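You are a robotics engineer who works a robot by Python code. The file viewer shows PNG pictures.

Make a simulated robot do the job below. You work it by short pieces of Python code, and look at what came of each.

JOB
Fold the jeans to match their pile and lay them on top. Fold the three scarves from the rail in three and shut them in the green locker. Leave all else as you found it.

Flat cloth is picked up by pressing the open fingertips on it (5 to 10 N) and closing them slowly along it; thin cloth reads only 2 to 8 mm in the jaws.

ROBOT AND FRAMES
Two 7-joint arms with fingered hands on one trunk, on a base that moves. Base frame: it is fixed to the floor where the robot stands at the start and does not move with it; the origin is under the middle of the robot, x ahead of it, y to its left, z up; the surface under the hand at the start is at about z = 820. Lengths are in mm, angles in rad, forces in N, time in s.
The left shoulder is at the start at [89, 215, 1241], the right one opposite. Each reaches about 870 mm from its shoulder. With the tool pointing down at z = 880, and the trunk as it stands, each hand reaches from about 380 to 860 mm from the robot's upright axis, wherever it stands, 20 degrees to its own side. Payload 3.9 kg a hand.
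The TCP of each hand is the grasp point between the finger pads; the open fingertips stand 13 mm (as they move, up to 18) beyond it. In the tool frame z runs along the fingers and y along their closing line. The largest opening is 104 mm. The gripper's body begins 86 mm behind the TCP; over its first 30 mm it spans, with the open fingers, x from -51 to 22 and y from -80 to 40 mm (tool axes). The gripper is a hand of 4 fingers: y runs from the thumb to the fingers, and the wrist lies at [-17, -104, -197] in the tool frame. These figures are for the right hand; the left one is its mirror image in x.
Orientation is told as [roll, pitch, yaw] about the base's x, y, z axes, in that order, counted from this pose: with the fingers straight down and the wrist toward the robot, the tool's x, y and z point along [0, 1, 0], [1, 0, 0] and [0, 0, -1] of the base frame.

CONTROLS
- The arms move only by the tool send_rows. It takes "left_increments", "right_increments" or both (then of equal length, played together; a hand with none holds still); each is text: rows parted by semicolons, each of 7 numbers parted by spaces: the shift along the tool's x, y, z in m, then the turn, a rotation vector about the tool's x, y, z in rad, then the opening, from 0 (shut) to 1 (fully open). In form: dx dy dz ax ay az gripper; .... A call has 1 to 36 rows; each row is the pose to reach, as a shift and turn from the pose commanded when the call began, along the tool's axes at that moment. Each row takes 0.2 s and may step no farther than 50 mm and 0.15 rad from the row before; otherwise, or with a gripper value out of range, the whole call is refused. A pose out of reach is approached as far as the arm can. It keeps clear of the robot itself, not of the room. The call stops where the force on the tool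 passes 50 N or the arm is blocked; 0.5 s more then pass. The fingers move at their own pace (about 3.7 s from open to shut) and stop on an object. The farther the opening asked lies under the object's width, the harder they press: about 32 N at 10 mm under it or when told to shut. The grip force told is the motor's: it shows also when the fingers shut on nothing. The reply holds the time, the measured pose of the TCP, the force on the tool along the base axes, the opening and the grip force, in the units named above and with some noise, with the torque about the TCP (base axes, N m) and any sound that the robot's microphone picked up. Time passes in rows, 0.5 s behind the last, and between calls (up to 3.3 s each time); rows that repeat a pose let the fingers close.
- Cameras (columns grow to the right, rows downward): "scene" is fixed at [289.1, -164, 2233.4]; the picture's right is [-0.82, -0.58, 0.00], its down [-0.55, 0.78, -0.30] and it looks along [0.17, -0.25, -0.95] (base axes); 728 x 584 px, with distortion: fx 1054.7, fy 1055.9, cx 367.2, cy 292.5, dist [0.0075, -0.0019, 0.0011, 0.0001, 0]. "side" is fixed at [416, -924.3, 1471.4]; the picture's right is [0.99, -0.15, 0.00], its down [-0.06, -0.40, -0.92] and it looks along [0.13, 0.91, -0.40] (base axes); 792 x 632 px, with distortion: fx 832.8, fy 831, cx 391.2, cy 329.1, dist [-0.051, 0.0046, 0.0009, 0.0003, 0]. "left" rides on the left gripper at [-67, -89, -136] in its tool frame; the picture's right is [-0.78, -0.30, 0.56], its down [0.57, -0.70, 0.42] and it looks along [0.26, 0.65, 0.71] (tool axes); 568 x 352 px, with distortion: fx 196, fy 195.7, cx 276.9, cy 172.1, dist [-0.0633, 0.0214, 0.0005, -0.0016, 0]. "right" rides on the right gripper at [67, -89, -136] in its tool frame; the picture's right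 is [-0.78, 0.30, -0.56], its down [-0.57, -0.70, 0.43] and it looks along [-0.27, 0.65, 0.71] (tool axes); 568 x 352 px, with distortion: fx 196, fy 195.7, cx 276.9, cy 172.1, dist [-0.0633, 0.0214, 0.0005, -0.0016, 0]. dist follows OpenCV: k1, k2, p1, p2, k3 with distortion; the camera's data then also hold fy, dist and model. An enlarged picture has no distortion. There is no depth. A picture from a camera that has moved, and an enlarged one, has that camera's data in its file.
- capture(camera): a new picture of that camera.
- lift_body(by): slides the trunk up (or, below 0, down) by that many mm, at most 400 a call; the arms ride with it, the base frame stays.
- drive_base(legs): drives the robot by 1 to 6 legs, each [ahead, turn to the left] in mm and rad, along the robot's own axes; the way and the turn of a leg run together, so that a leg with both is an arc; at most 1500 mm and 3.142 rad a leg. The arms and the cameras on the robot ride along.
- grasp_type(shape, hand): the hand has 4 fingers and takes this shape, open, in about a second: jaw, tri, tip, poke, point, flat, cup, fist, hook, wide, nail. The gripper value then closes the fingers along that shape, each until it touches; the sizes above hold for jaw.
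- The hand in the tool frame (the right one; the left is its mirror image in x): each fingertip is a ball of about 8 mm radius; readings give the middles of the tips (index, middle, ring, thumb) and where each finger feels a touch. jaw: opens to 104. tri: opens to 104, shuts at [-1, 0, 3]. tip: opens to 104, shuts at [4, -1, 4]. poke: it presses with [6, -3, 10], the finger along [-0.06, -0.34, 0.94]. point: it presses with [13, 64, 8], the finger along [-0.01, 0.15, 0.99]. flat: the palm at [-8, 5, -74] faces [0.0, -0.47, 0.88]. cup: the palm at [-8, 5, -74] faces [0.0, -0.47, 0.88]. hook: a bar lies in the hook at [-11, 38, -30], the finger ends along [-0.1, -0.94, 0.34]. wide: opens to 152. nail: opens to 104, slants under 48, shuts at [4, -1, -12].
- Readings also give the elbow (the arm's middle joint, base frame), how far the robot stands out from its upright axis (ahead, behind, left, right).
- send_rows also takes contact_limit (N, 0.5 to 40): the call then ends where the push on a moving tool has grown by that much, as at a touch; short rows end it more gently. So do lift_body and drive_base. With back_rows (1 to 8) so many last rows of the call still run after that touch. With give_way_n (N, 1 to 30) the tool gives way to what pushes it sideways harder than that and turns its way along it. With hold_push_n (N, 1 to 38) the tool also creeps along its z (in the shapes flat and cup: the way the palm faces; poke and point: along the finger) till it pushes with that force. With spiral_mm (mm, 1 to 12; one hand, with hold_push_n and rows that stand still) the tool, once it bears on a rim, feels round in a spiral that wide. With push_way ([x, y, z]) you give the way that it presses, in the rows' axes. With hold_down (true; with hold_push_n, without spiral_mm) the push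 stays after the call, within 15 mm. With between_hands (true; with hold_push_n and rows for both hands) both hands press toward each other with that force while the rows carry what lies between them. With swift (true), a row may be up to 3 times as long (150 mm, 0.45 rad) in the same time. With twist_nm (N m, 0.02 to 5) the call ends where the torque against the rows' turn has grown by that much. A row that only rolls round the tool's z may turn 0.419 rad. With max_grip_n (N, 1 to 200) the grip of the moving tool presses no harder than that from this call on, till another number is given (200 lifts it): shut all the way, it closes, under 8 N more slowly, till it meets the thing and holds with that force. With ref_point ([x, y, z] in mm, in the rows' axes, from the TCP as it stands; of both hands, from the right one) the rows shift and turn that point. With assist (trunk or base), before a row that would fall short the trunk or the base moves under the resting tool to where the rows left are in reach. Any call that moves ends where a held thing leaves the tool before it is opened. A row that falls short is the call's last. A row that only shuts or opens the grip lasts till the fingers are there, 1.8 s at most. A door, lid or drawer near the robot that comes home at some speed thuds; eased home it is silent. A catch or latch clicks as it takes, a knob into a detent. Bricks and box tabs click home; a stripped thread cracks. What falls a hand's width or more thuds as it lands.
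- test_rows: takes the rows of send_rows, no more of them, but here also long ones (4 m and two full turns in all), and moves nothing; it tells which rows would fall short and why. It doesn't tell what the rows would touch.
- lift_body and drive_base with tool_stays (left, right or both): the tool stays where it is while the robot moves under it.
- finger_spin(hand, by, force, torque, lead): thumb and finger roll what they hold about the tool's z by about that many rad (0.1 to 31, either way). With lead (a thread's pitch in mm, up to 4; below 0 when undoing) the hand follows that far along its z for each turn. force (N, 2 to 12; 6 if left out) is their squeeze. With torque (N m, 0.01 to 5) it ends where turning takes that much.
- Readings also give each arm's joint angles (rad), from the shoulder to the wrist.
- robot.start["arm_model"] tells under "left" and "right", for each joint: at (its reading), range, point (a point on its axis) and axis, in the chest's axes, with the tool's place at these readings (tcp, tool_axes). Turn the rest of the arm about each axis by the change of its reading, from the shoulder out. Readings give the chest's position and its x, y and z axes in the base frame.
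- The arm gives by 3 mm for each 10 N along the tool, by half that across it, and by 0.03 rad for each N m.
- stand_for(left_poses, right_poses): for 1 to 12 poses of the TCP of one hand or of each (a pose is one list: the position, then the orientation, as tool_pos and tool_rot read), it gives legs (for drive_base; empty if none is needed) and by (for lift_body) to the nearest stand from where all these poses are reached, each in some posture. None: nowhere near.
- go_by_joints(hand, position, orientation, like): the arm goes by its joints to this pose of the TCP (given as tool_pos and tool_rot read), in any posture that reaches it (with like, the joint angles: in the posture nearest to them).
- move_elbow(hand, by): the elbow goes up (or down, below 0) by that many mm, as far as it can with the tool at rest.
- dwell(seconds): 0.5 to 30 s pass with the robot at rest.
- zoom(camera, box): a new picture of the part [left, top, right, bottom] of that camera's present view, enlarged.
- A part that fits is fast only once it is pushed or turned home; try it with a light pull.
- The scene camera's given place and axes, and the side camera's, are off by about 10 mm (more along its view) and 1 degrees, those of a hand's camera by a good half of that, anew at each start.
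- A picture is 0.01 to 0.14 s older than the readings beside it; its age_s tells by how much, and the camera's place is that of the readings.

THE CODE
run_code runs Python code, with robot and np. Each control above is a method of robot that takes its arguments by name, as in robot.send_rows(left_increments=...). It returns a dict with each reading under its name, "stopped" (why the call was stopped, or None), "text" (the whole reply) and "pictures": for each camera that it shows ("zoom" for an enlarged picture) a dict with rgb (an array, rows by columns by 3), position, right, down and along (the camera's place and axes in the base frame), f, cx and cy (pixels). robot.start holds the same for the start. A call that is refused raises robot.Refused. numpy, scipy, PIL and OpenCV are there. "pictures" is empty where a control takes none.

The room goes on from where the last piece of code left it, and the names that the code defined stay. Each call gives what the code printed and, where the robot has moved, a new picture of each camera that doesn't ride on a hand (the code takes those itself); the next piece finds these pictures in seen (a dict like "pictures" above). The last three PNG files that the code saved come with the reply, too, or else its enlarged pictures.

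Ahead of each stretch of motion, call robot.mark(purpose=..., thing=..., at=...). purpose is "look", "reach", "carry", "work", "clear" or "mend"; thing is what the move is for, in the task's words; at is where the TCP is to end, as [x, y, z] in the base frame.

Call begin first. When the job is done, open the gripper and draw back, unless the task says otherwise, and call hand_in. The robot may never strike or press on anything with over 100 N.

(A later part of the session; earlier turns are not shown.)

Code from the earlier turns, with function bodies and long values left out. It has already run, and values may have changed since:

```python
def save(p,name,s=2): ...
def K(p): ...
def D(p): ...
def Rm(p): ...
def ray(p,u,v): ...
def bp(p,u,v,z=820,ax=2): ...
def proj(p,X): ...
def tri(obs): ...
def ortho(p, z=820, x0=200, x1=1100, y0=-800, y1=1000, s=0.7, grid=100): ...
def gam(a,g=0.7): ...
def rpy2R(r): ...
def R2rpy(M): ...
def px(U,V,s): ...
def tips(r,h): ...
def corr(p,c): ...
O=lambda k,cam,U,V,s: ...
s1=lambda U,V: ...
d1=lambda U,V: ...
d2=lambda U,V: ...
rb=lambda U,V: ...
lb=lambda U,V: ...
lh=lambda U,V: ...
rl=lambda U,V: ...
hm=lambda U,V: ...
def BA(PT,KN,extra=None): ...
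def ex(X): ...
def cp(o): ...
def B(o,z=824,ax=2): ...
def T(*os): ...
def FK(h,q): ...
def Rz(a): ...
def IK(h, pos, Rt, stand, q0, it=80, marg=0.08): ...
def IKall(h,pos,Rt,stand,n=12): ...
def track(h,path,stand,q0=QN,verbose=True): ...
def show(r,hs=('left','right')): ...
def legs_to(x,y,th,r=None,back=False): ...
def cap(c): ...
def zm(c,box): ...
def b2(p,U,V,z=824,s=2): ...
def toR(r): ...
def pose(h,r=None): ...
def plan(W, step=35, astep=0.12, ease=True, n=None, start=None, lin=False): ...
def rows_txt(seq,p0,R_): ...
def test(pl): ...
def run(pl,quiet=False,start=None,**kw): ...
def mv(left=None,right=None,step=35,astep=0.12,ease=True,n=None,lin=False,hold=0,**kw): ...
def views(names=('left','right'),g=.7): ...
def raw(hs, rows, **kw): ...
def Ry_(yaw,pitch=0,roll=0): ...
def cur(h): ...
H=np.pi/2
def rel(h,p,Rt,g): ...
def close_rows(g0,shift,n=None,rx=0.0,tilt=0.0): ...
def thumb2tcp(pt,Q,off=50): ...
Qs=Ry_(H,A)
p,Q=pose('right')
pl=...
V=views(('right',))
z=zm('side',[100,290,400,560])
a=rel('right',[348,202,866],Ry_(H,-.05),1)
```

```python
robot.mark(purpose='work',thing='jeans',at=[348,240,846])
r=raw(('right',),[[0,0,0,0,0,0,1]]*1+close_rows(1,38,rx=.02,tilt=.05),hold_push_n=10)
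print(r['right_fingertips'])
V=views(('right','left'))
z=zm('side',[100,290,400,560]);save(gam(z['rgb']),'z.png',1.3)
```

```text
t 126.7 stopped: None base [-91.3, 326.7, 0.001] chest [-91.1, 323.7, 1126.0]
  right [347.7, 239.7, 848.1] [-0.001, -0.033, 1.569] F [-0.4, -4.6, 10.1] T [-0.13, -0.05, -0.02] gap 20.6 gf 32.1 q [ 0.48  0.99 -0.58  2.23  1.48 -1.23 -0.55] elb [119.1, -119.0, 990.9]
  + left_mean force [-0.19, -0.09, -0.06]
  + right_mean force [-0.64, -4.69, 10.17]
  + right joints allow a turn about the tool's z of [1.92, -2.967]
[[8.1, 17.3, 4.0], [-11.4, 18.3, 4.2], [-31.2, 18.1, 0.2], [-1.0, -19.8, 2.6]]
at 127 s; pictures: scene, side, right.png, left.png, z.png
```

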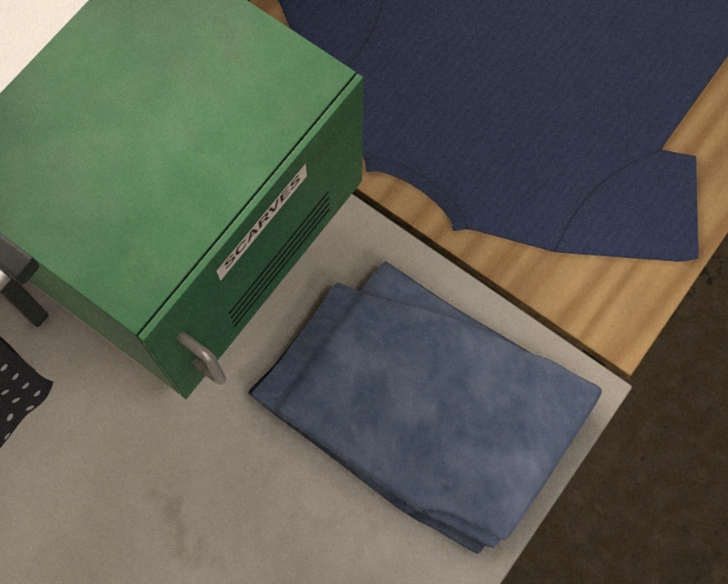

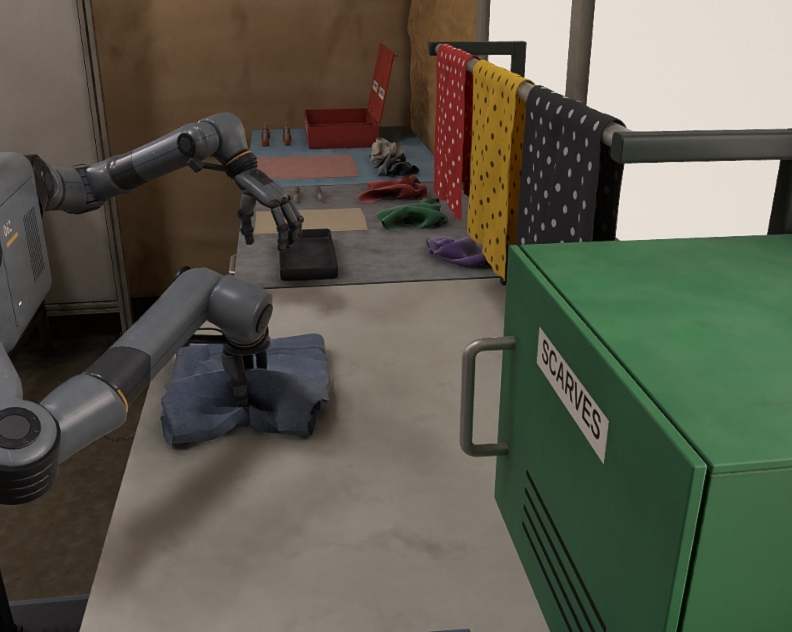

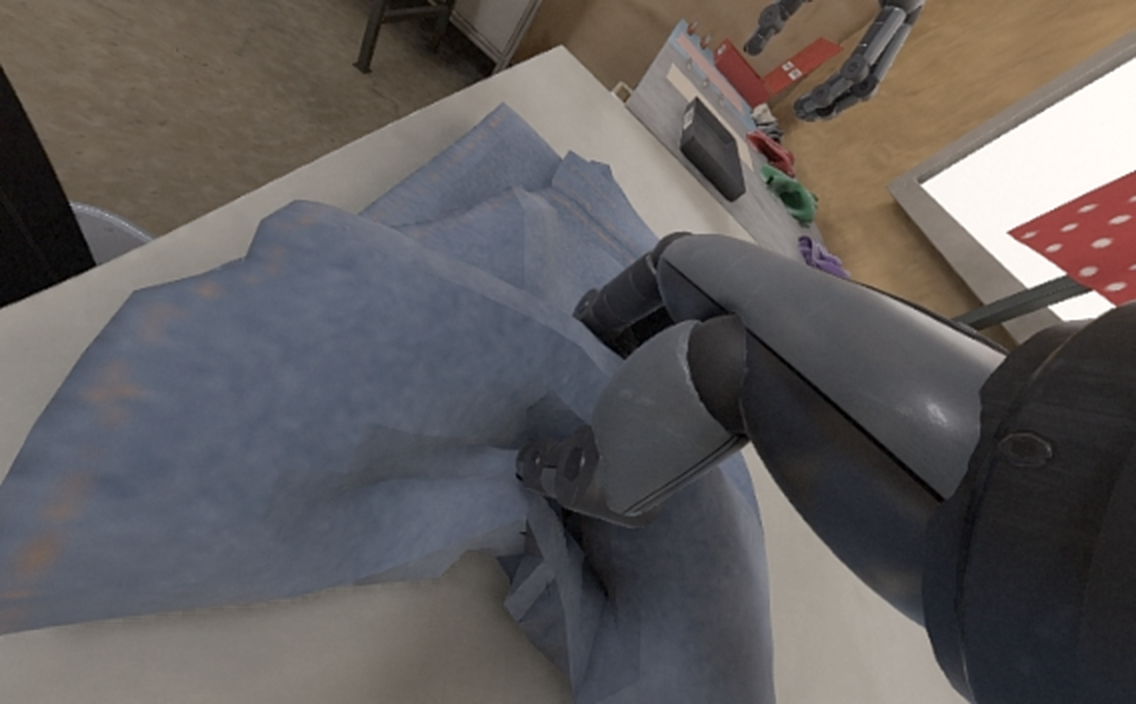

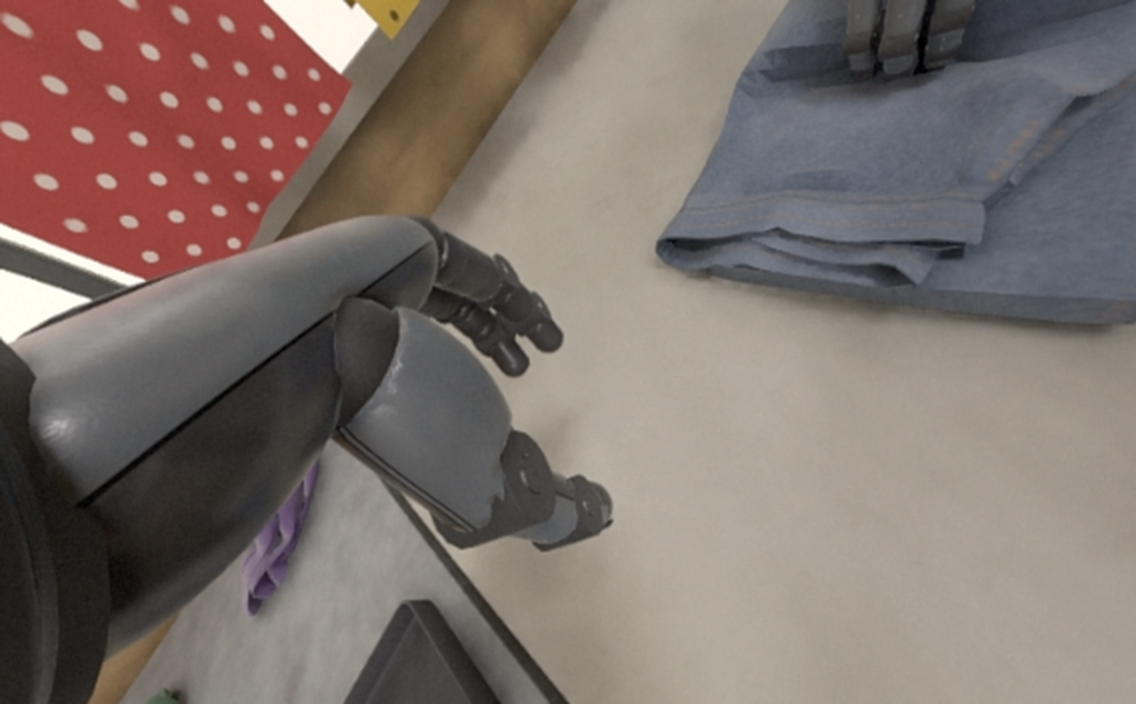

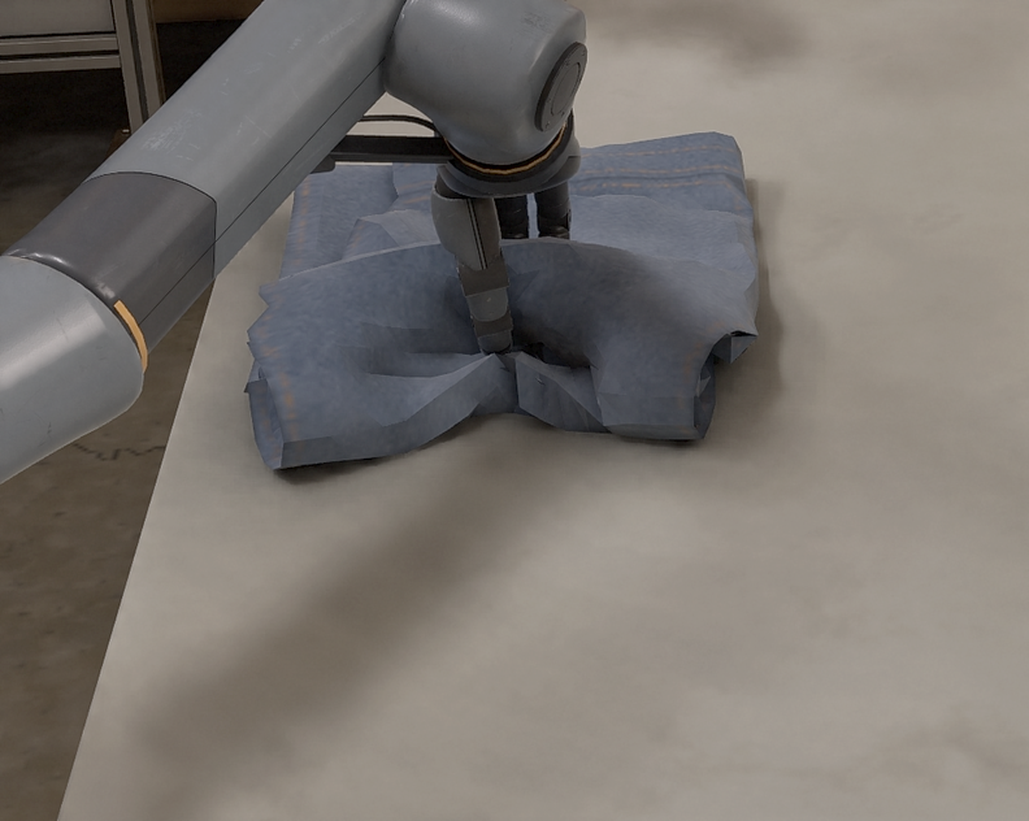

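```python
robot.mark(purpose='carry',thing='jeans',at=[385,270,1085])
r=mv(right=[([349,245,890],Ry_(H,-.03),0),([360,265,980],Ry_(H,-.1),0),([385,270,1085],Ry_(H-.15,-.2),0)],step=22)
V=views(('right','left'))
z=zm('side',[100,180,420,520]);save(gam(z['rgb']),'z.png',1.3)
```

```text
t 129.7 stopped: None base [-91.3, 326.7, 0.001] chest [-89.4, 324.2, 1126.1]
  right [385.6, 271.5, 1080.7] [0.005, -0.199, 1.426] F [-0.4, 0.2, -6.0] T [-0.08, -0.08, -0.02] gap 14.9 gf 32.2 q [ 0.86  0.96 -0.3   2.15  1.78 -1.38 -0.19] elb [193.0, -95.9, 1057.0]
  + right joints allow a turn about the tool's z of [2.967, -2.967]
at 131 s; pictures: scene, side, right.png, left.png, z.png
```

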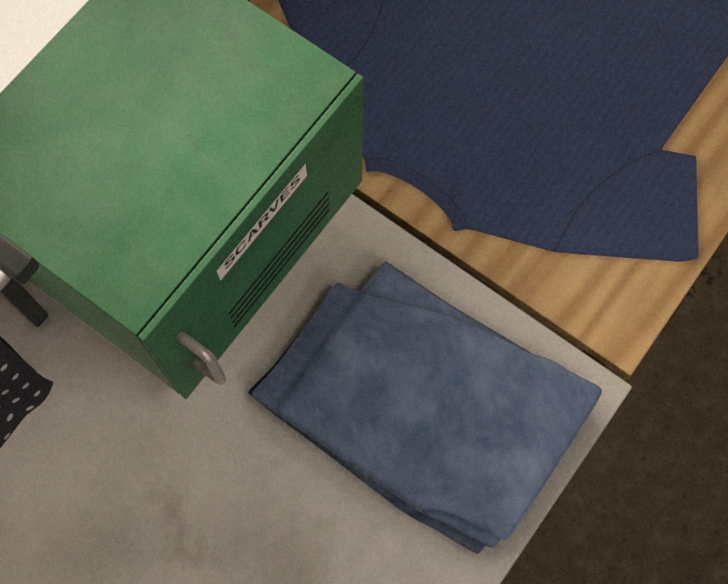

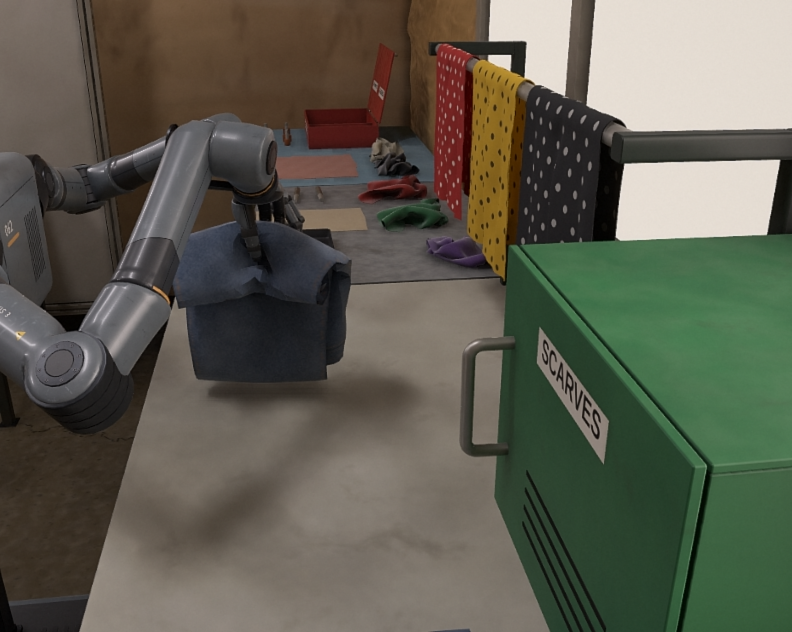

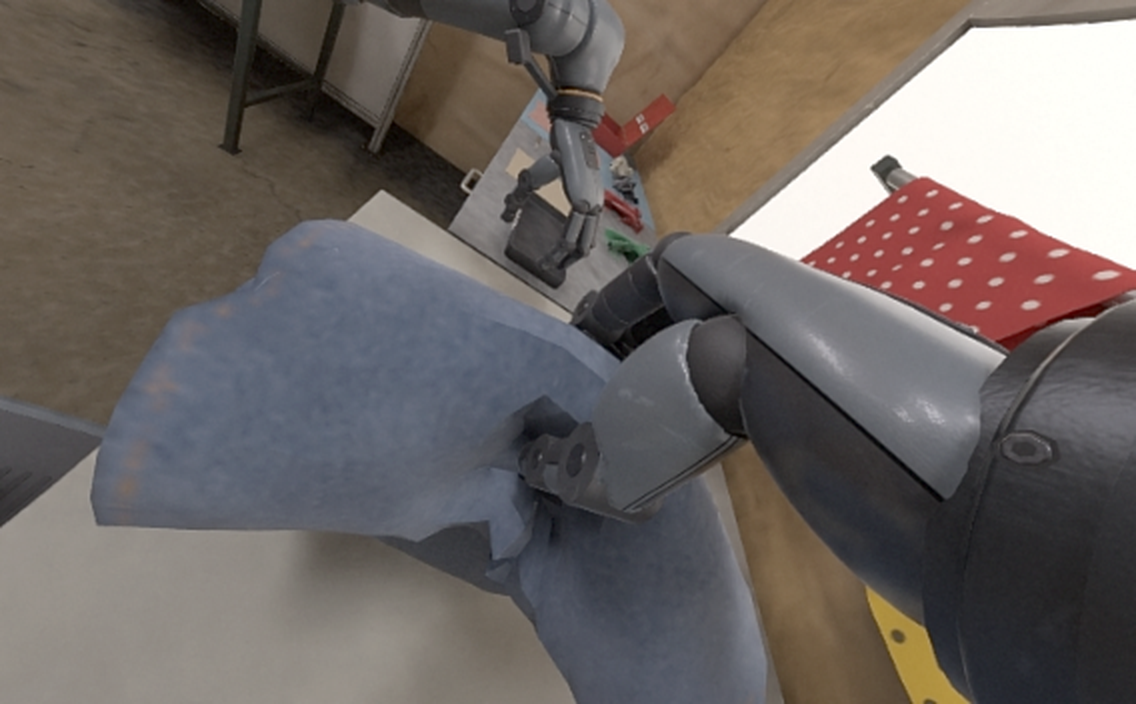

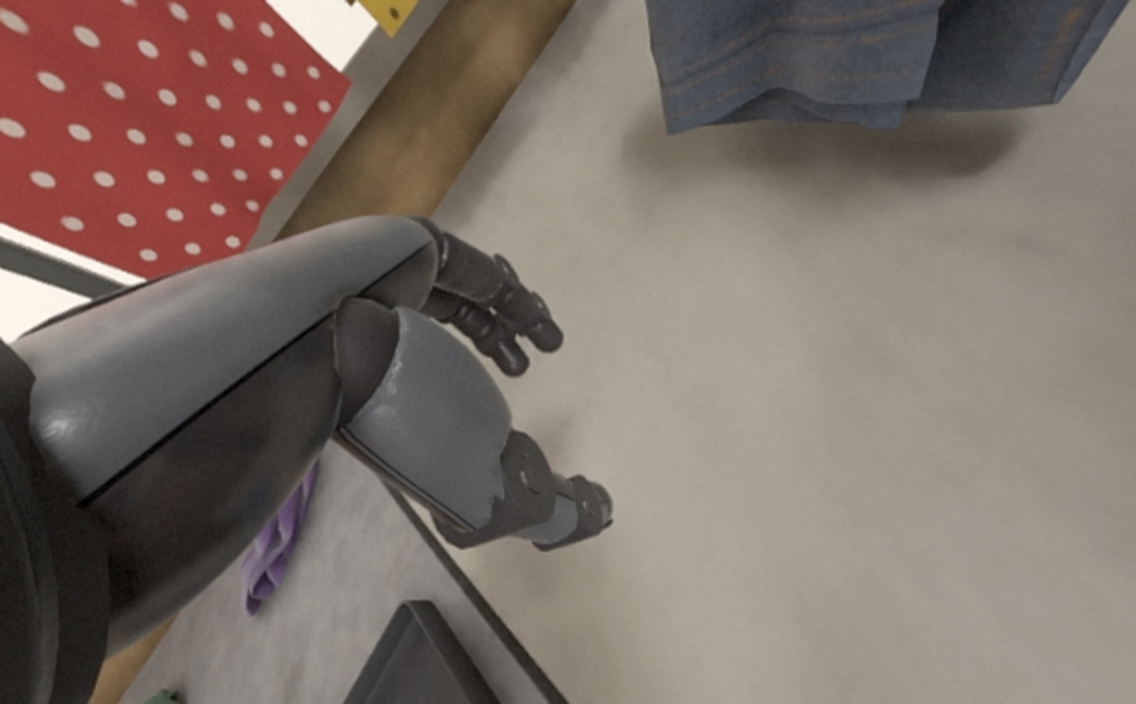

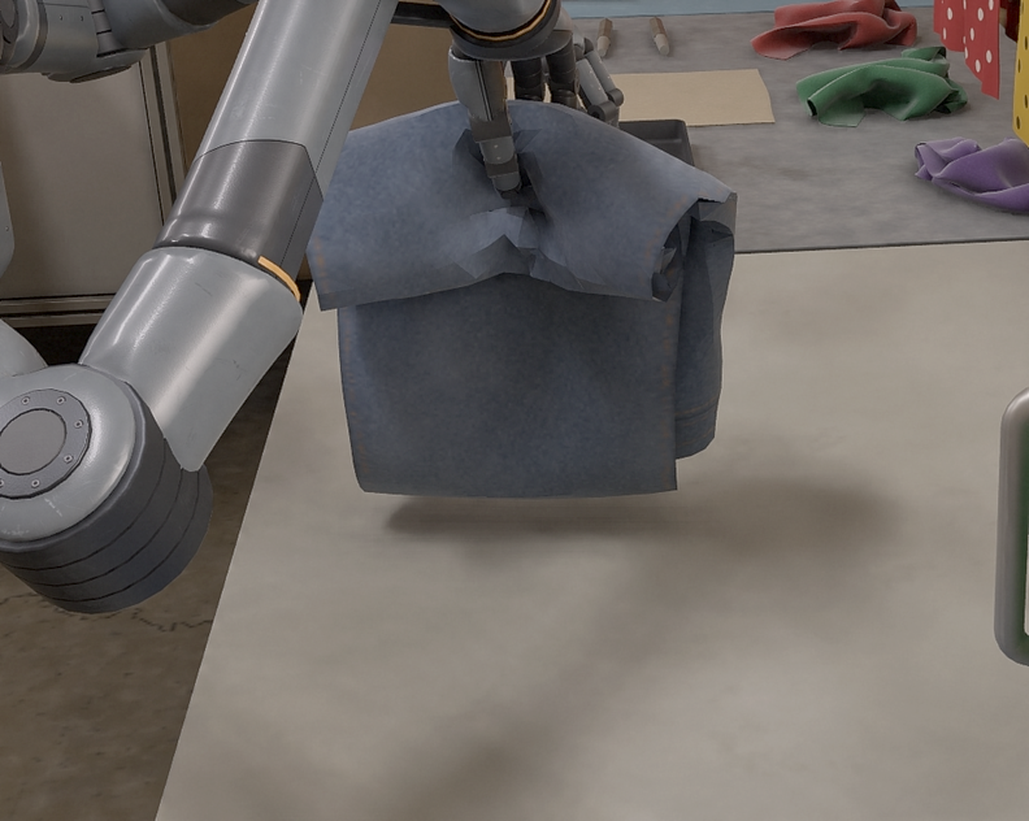

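```python
robot.mark(purpose='carry',thing='jeans',at=[515,-450,1125])
r=show(robot.lift_body(by=60),('right',))
if not r['stopped']:
    r=show(robot.drive_base(legs=legs_to(-170,-100,-.4)))
```

```text
t 132.6 stopped: None base [-91.3, 326.7, 0.001] chest [-89.2, 323.6, 1185.1]
  right [385.3, 271.7, 1139.7] [0.003, -0.199, 1.426] F [-0.8, -0.5, -6.0] T [-0.05, -0.07, -0.04] gap 14.9 gf 31.7 q [ 0.86  0.96 -0.3   2.15  1.78 -1.38 -0.19] elb [193.0, -97.1, 1117.9]
t 143.4 stopped: None base [-183.1, -105.7, -0.413] chest [-185.3, -104.8, 1185.0]
  left [384.0, -32.8, 1041.1] [0.0, 0.002, -1.021] F [-0.1, 0.0, 0.0] T [-0.01, -0.01, 0.0] gap 61.0 gf 0.1 q [ 0.09  1.28  0.17  2.26  1.45 -1.31  0.08] elb [120.0, 308.1, 1110.9]
  right [227.6, -345.7, 1140.3] [0.003, -0.201, 1.003] F [-0.4, 0.2, -6.4] T [-0.01, 0.02, -0.14] gap 8.2 gf 32.2 q [ 0.86  0.96 -0.3   2.16  1.78 -1.38 -0.19] elb [-98.2, -604.9, 1117.8]
at 143 s; pictures: scene, side
```

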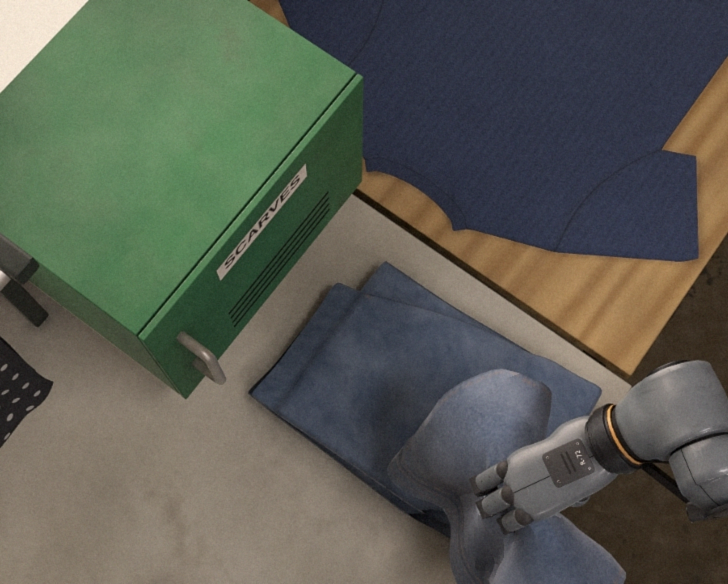

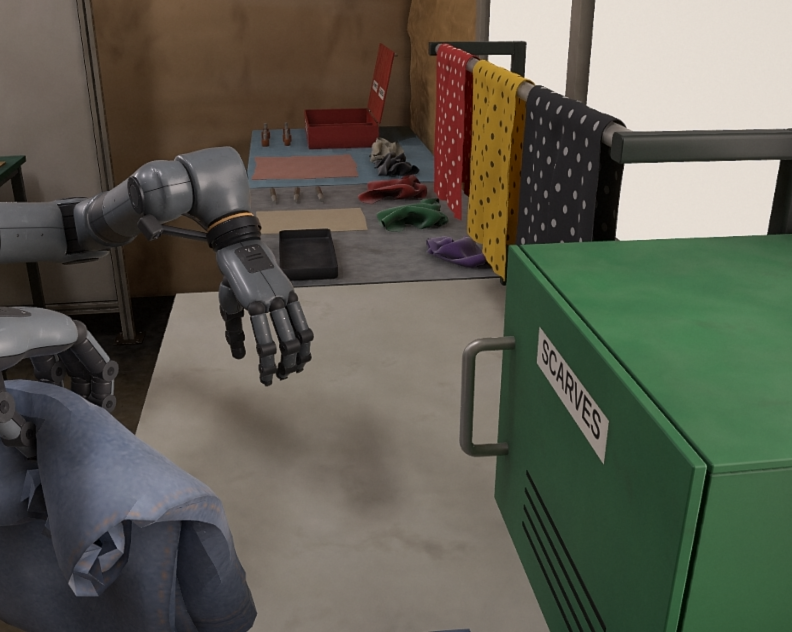

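```python
V=views(('right','left'))
z=zm('side',[0,340,330,632]);save(gam(z['rgb']),'z.png',1.3)
```

```text
at 144 s; pictures: right.png, left.png, z.png
```

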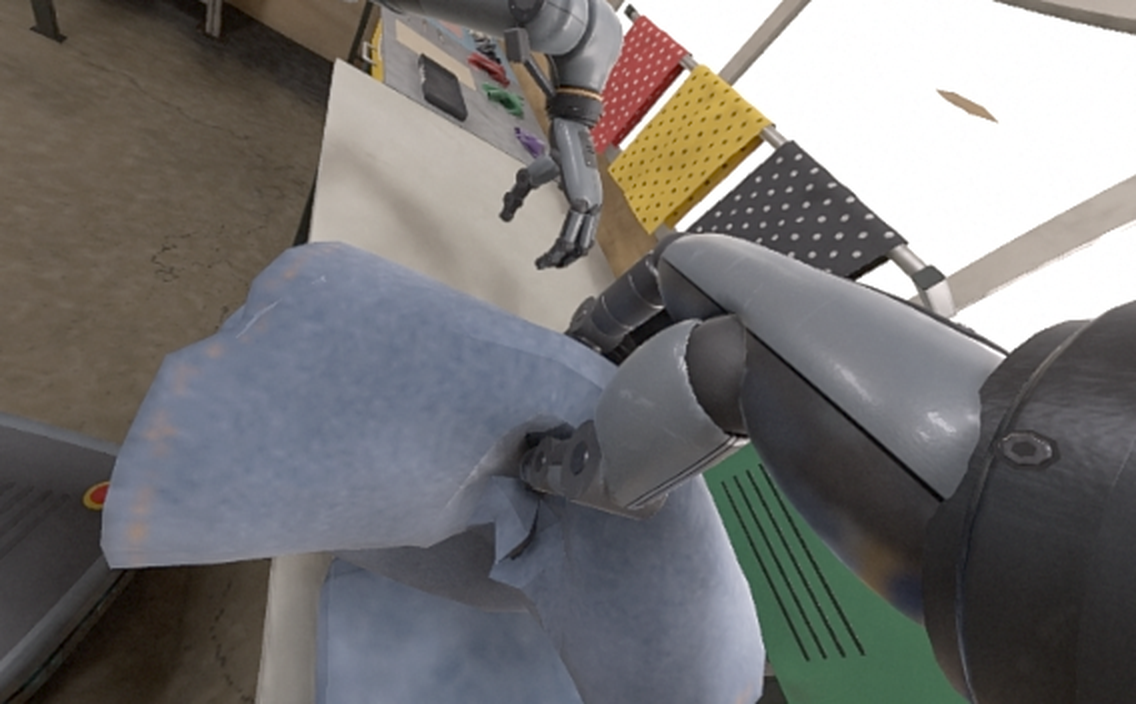

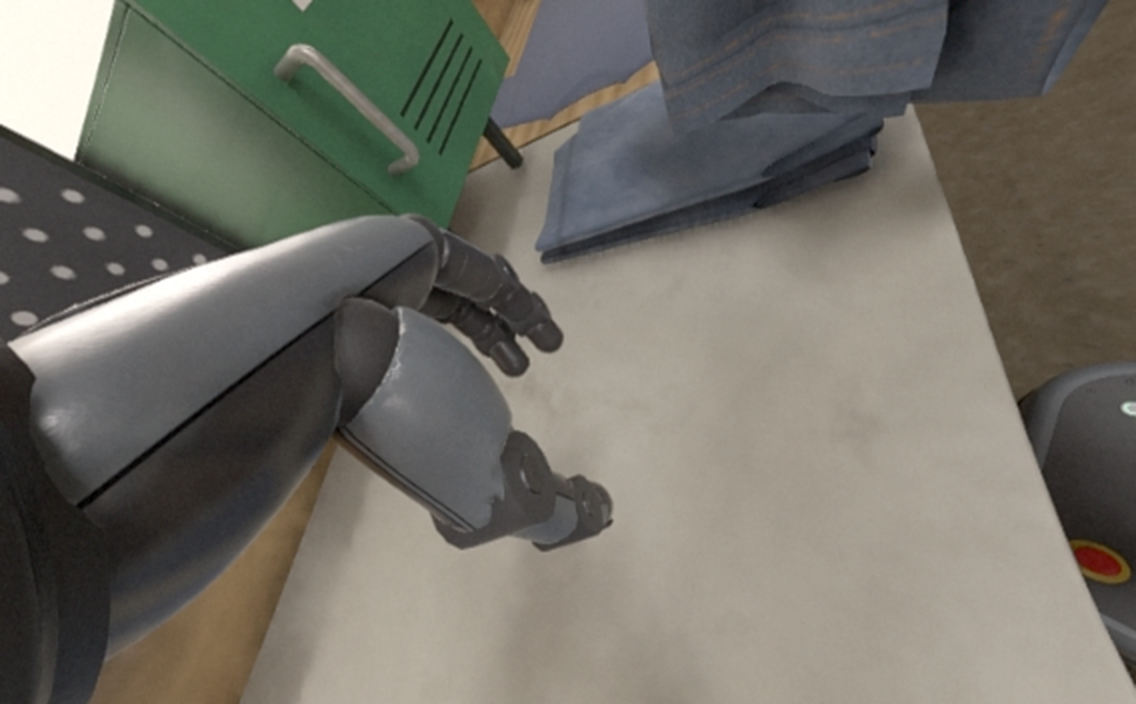

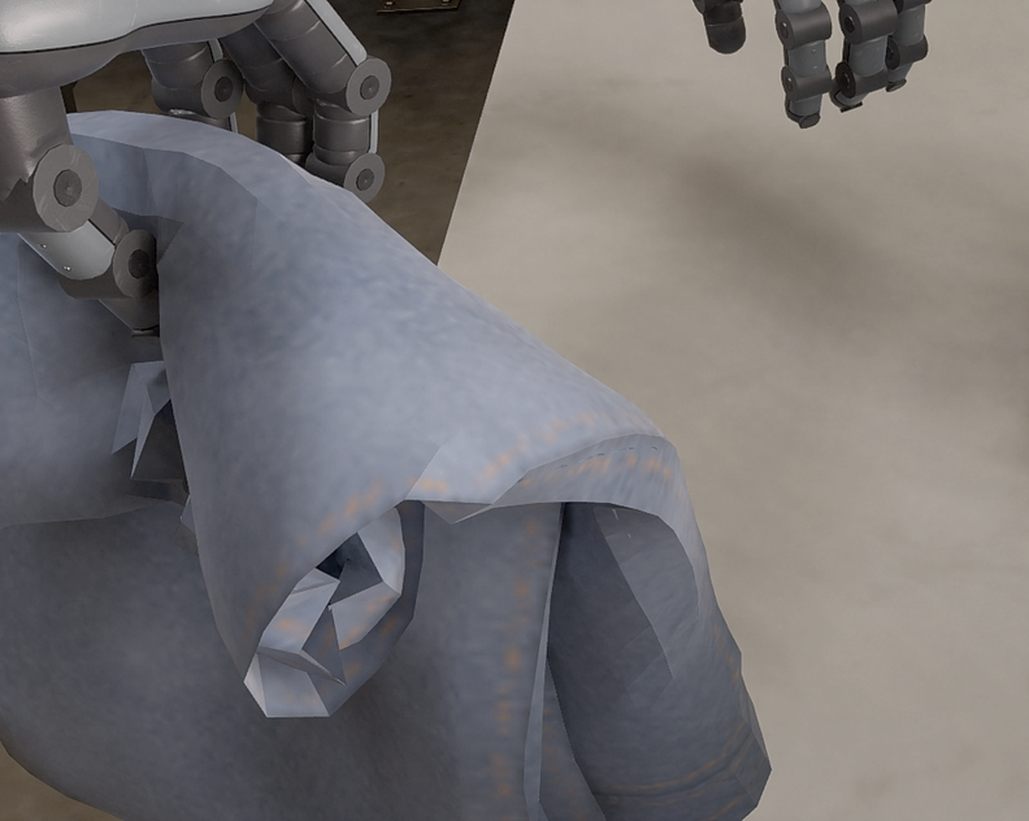

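```python
pl=plan({'right':[([380,-420,1135],Ry_(.45,-.25),0),([490,-452,1120],Ry_(0.05,-.3),0),([528,-452,1098],Ry_(0,-.3),0)]},step=30,astep=.11)
test(pl);r=run(pl)
V=views(('left',))
z=zm('scene',[200,200,640,580]);save(gam(z['rgb']),'z.png',1.3)
```

```text
TEST 13 every row is in reach
right fingertips at the last pose, as now bent (base frame): [[542.0, -444.0, 1098.0], [544.0, -463.0, 1098.0], [545.0, -483.0, 1104.0], [509.0, -456.0, 1090.0]]
t 147.7 stopped: None base [-183.1, -105.7, -0.415] chest [-185.1, -104.8, 1185.0]
  right [527.1, -451.1, 1099.0] [-0.002, -0.3, 0.0] F [0.0, 0.3, -5.1] T [0.03, 0.06, 0.12] gap 6.7 gf 32.6 q [ 1.25  0.52 -0.77  1.22  0.82 -1.    0.44] elb [38.2, -510.0, 1144.1]
  + right joints allow a turn about the tool's z of [1.396, -0.873]
at 149 s; pictures: scene, side, left.png, z.png
```

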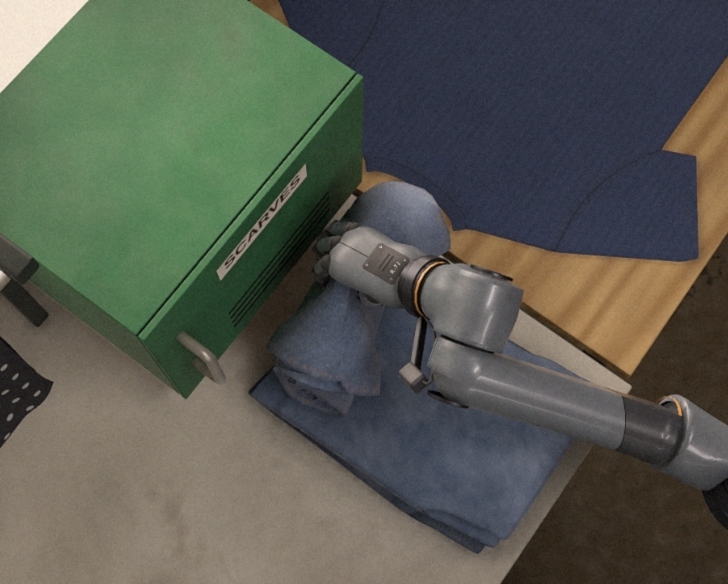

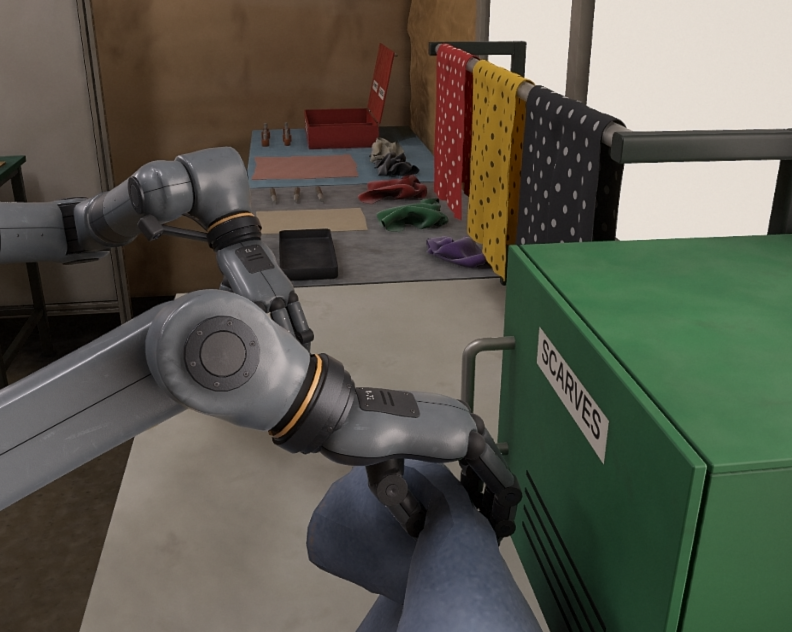

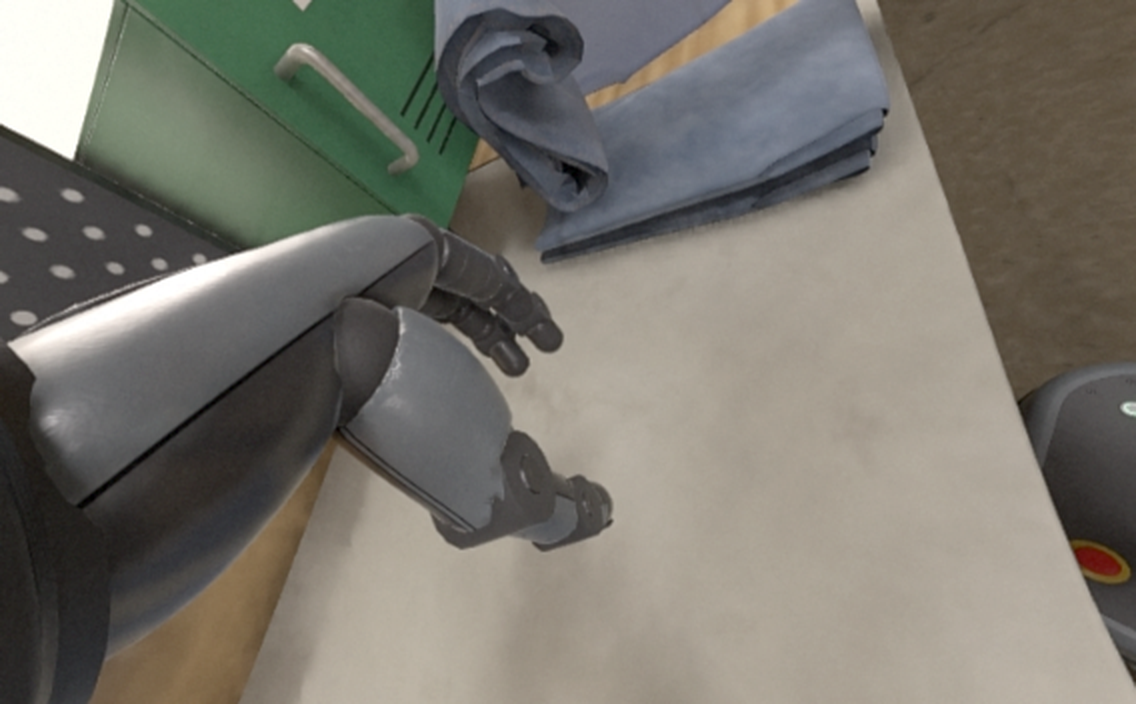

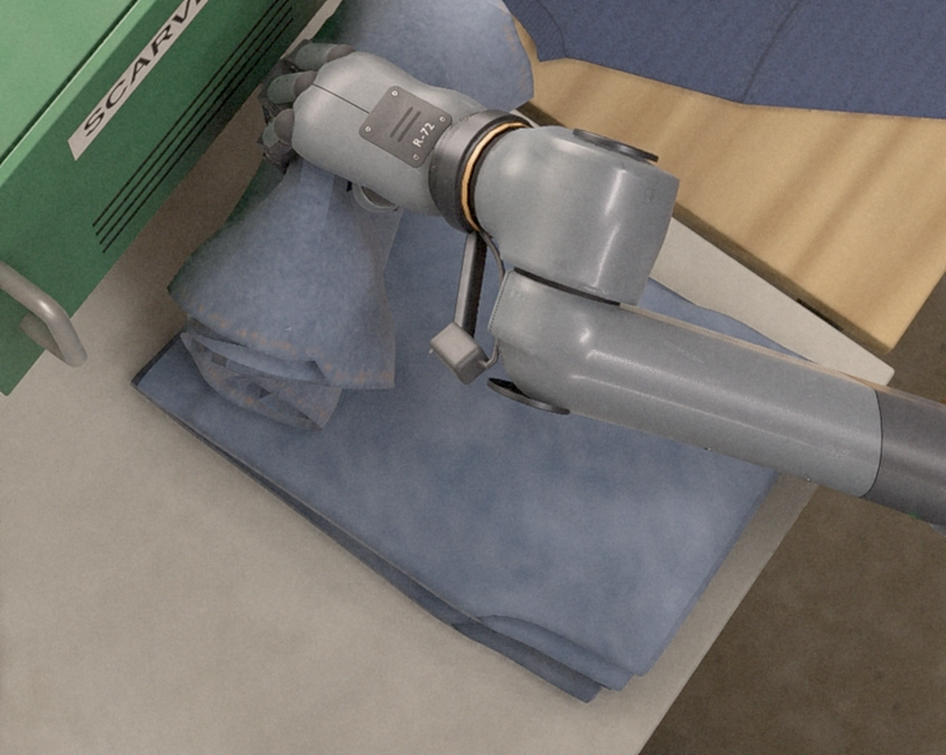

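```python
zl=zm('left',[190,0,350,140]);save(gam(zl['rgb']),'zl.png',2)
zr=cap('right');save(gam(zr['rgb']),'zr.png',2)
Lc=V['left']
print(tri([(Lc,*px(607,190,2)),(z,*px(325,425,1.3))]),tri([(Lc,*px(566,212,2)),(z,*px(270,418,1.3))]),tri([(Lc,*px(582,45,2)),(z,*px(394,387,1.3))]))
print(r['right_ft_force'])
```

```text
(array([ 469.4, -355.5,  876. ]), [6.1, 6.1]) (array([ 506.2, -330.8,  890.8]), [14.9, 14.9]) (array([ 427.1, -378.3, 1018. ]), [1.0, 1.0])
[0.0, 0.3, -5.1]
at 149 s; pictures: zl.png, zr.png
```

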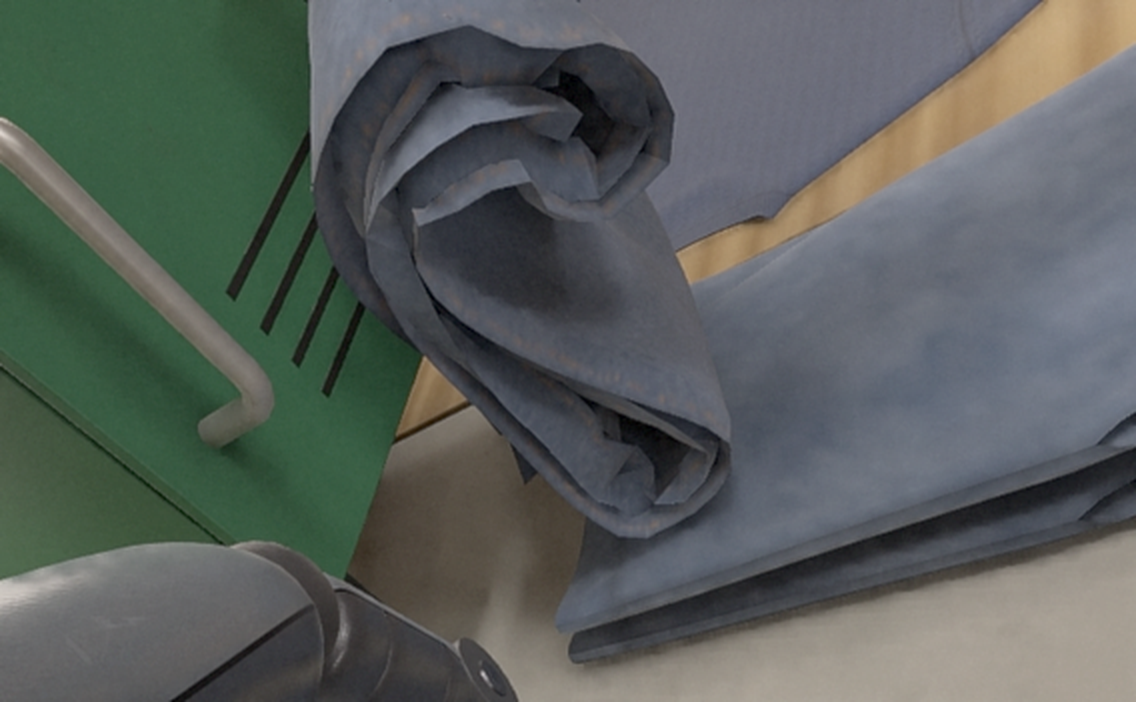

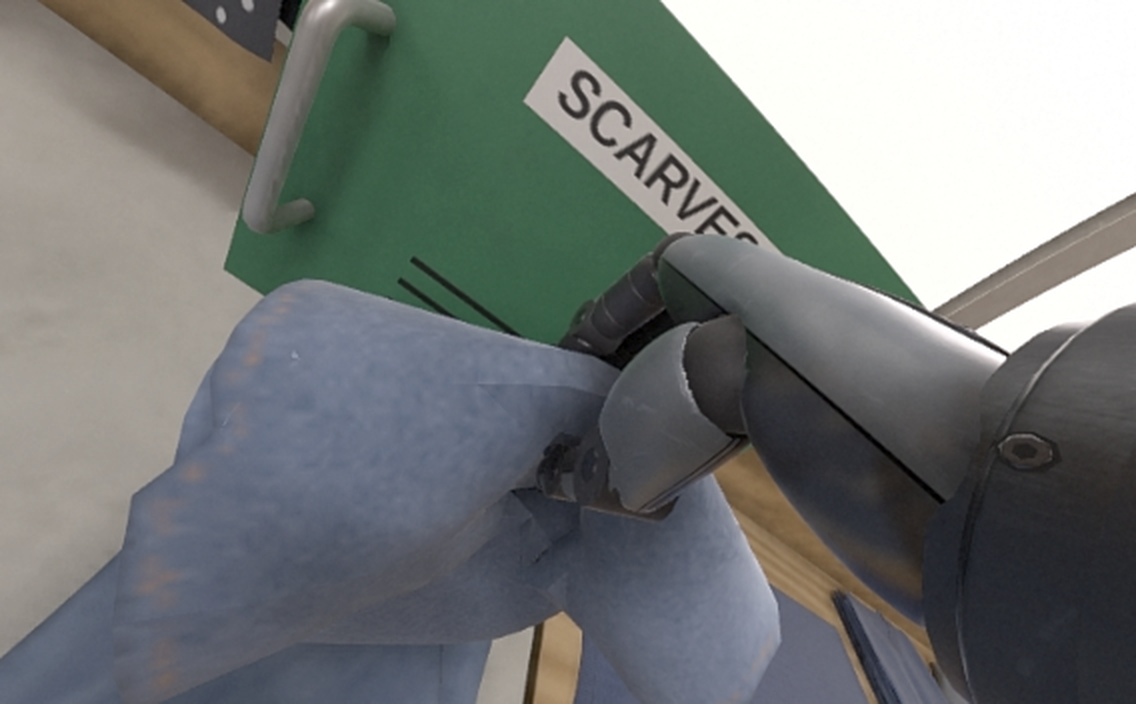

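```python
r=mv(right=[([536,-452,1135],Ry_(0,-.4),0),([545,-452,1140],Ry_(0,-.45),0)],step=16)
zl=zm('left',[190,0,350,140]);save(gam(zl['rgb']),'zl.png',2)
z=zm('scene',[200,200,640,580]);save(gam(z['rgb']),'z.png',1.3)
```

```text
t 150.1 stopped: None base [-183.1, -105.7, -0.415] chest [-184.8, -105.1, 1185.2]
  right [545.7, -452.2, 1140.1] [-0.002, -0.443, -0.002] F [0.2, -0.2, -5.7] T [0.05, 0.24, 0.14] gap 6.5 gf 31.6 q [ 1.26  0.51 -0.74  1.22  0.74 -0.9   0.47] elb [40.1, -507.9, 1148.0]
  + right joints allow a turn about the tool's z of [1.396, -0.873]
at 151 s; pictures: scene, side, zl.png, z.png
```

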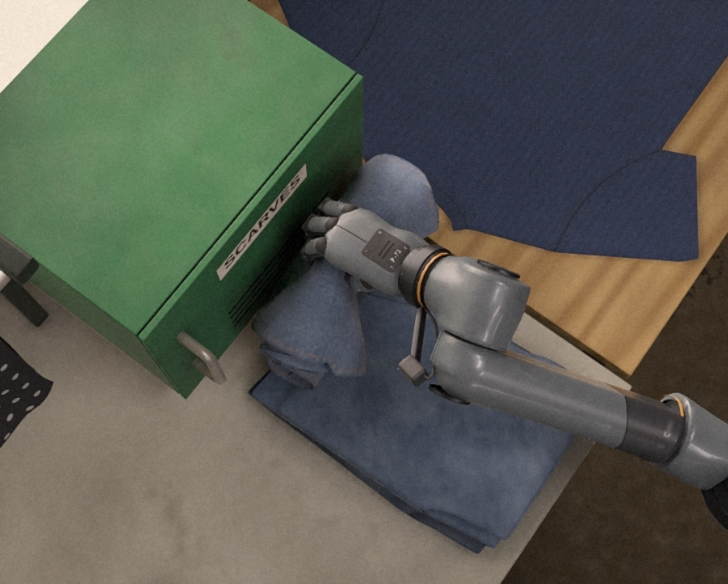

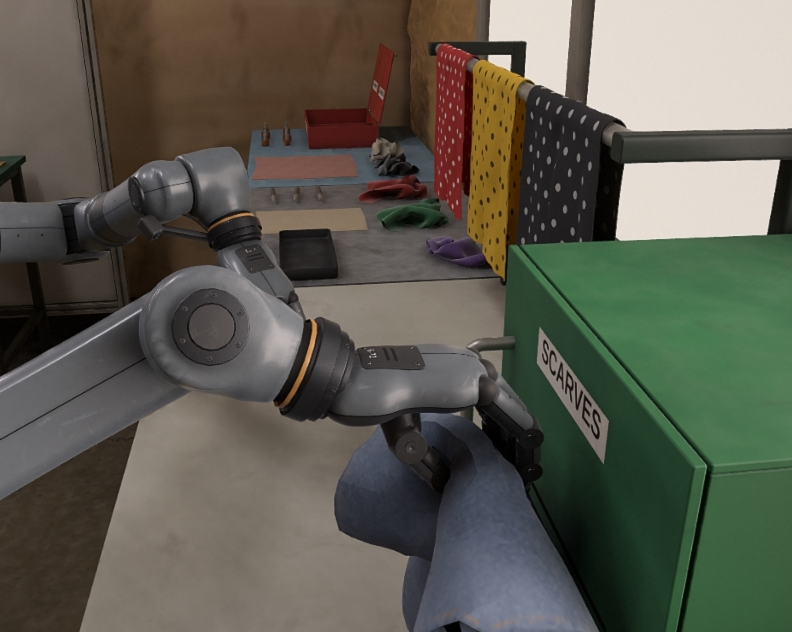

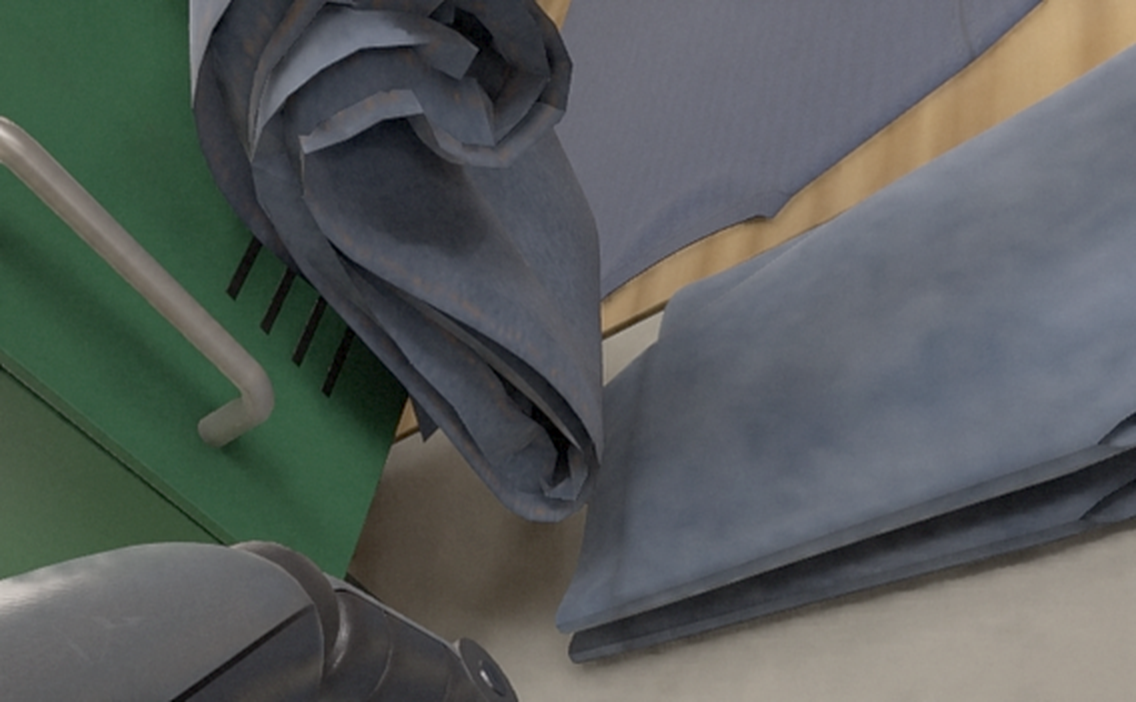

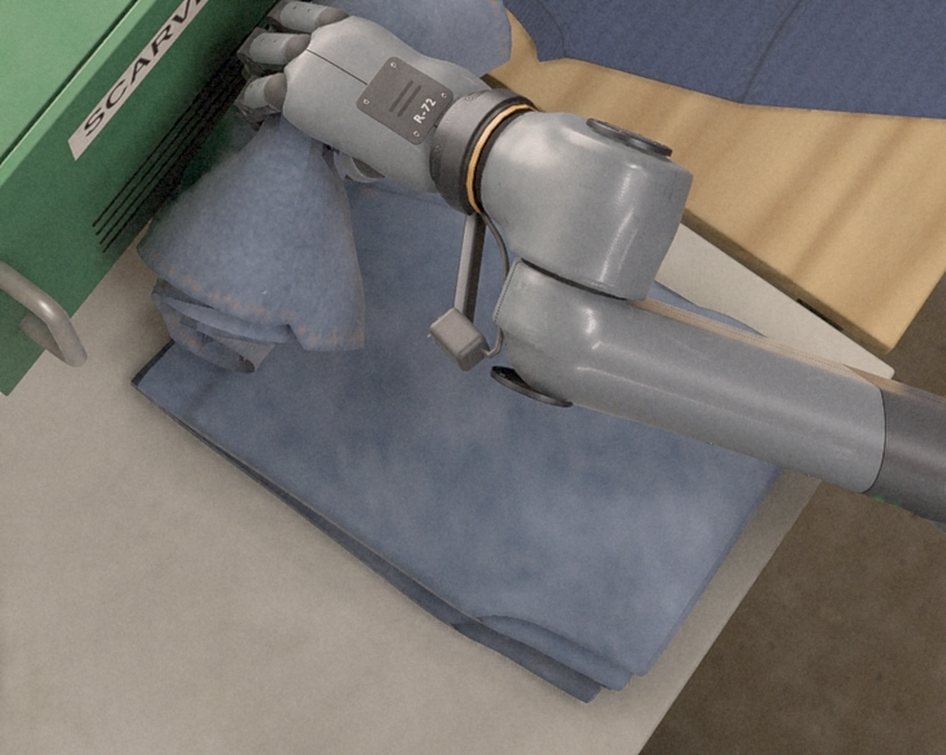

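```python
robot.mark(purpose='carry',thing='jeans',at=[352,-450,895])
r=mv(right=[([544,-451,1112],Ry_(0,-.45),0),([515,-450,1088],Ry_(0,-.4),0),([462,-450,1048],Ry_(0,-.3),0),([405,-450,995],Ry_(0,-.1),0),([362,-450,945],Ry_(0,.15),0)],step=22)
zl=zm('left',[220,0,460,150]);save(gam(zl['rgb']),'zl.png',2)
z=zm('scene',[200,200,640,580]);save(gam(z['rgb']),'z.png',1.3)
zr=cap('right');save(gam(zr['rgb']),'zr.png',2)
```

```text
t 154.7 stopped: None base [-183.1, -105.8, -0.415] chest [-185.5, -105.1, 1185.2]
  right [363.4, -451.0, 943.9] [0.004, 0.128, 0.003] F [1.8, -1.3, -2.3] T [0.09, -0.27, 0.04] gap 6.0 gf 31.7 q [ 0.92  0.75 -0.82  1.7   0.92 -1.31  0.55] elb [-46.9, -566.0, 1082.9]
  + right joints allow a turn about the tool's z of [2.269, -1.571]
at 156 s; pictures: scene, side, zl.png, z.png, zr.png
```

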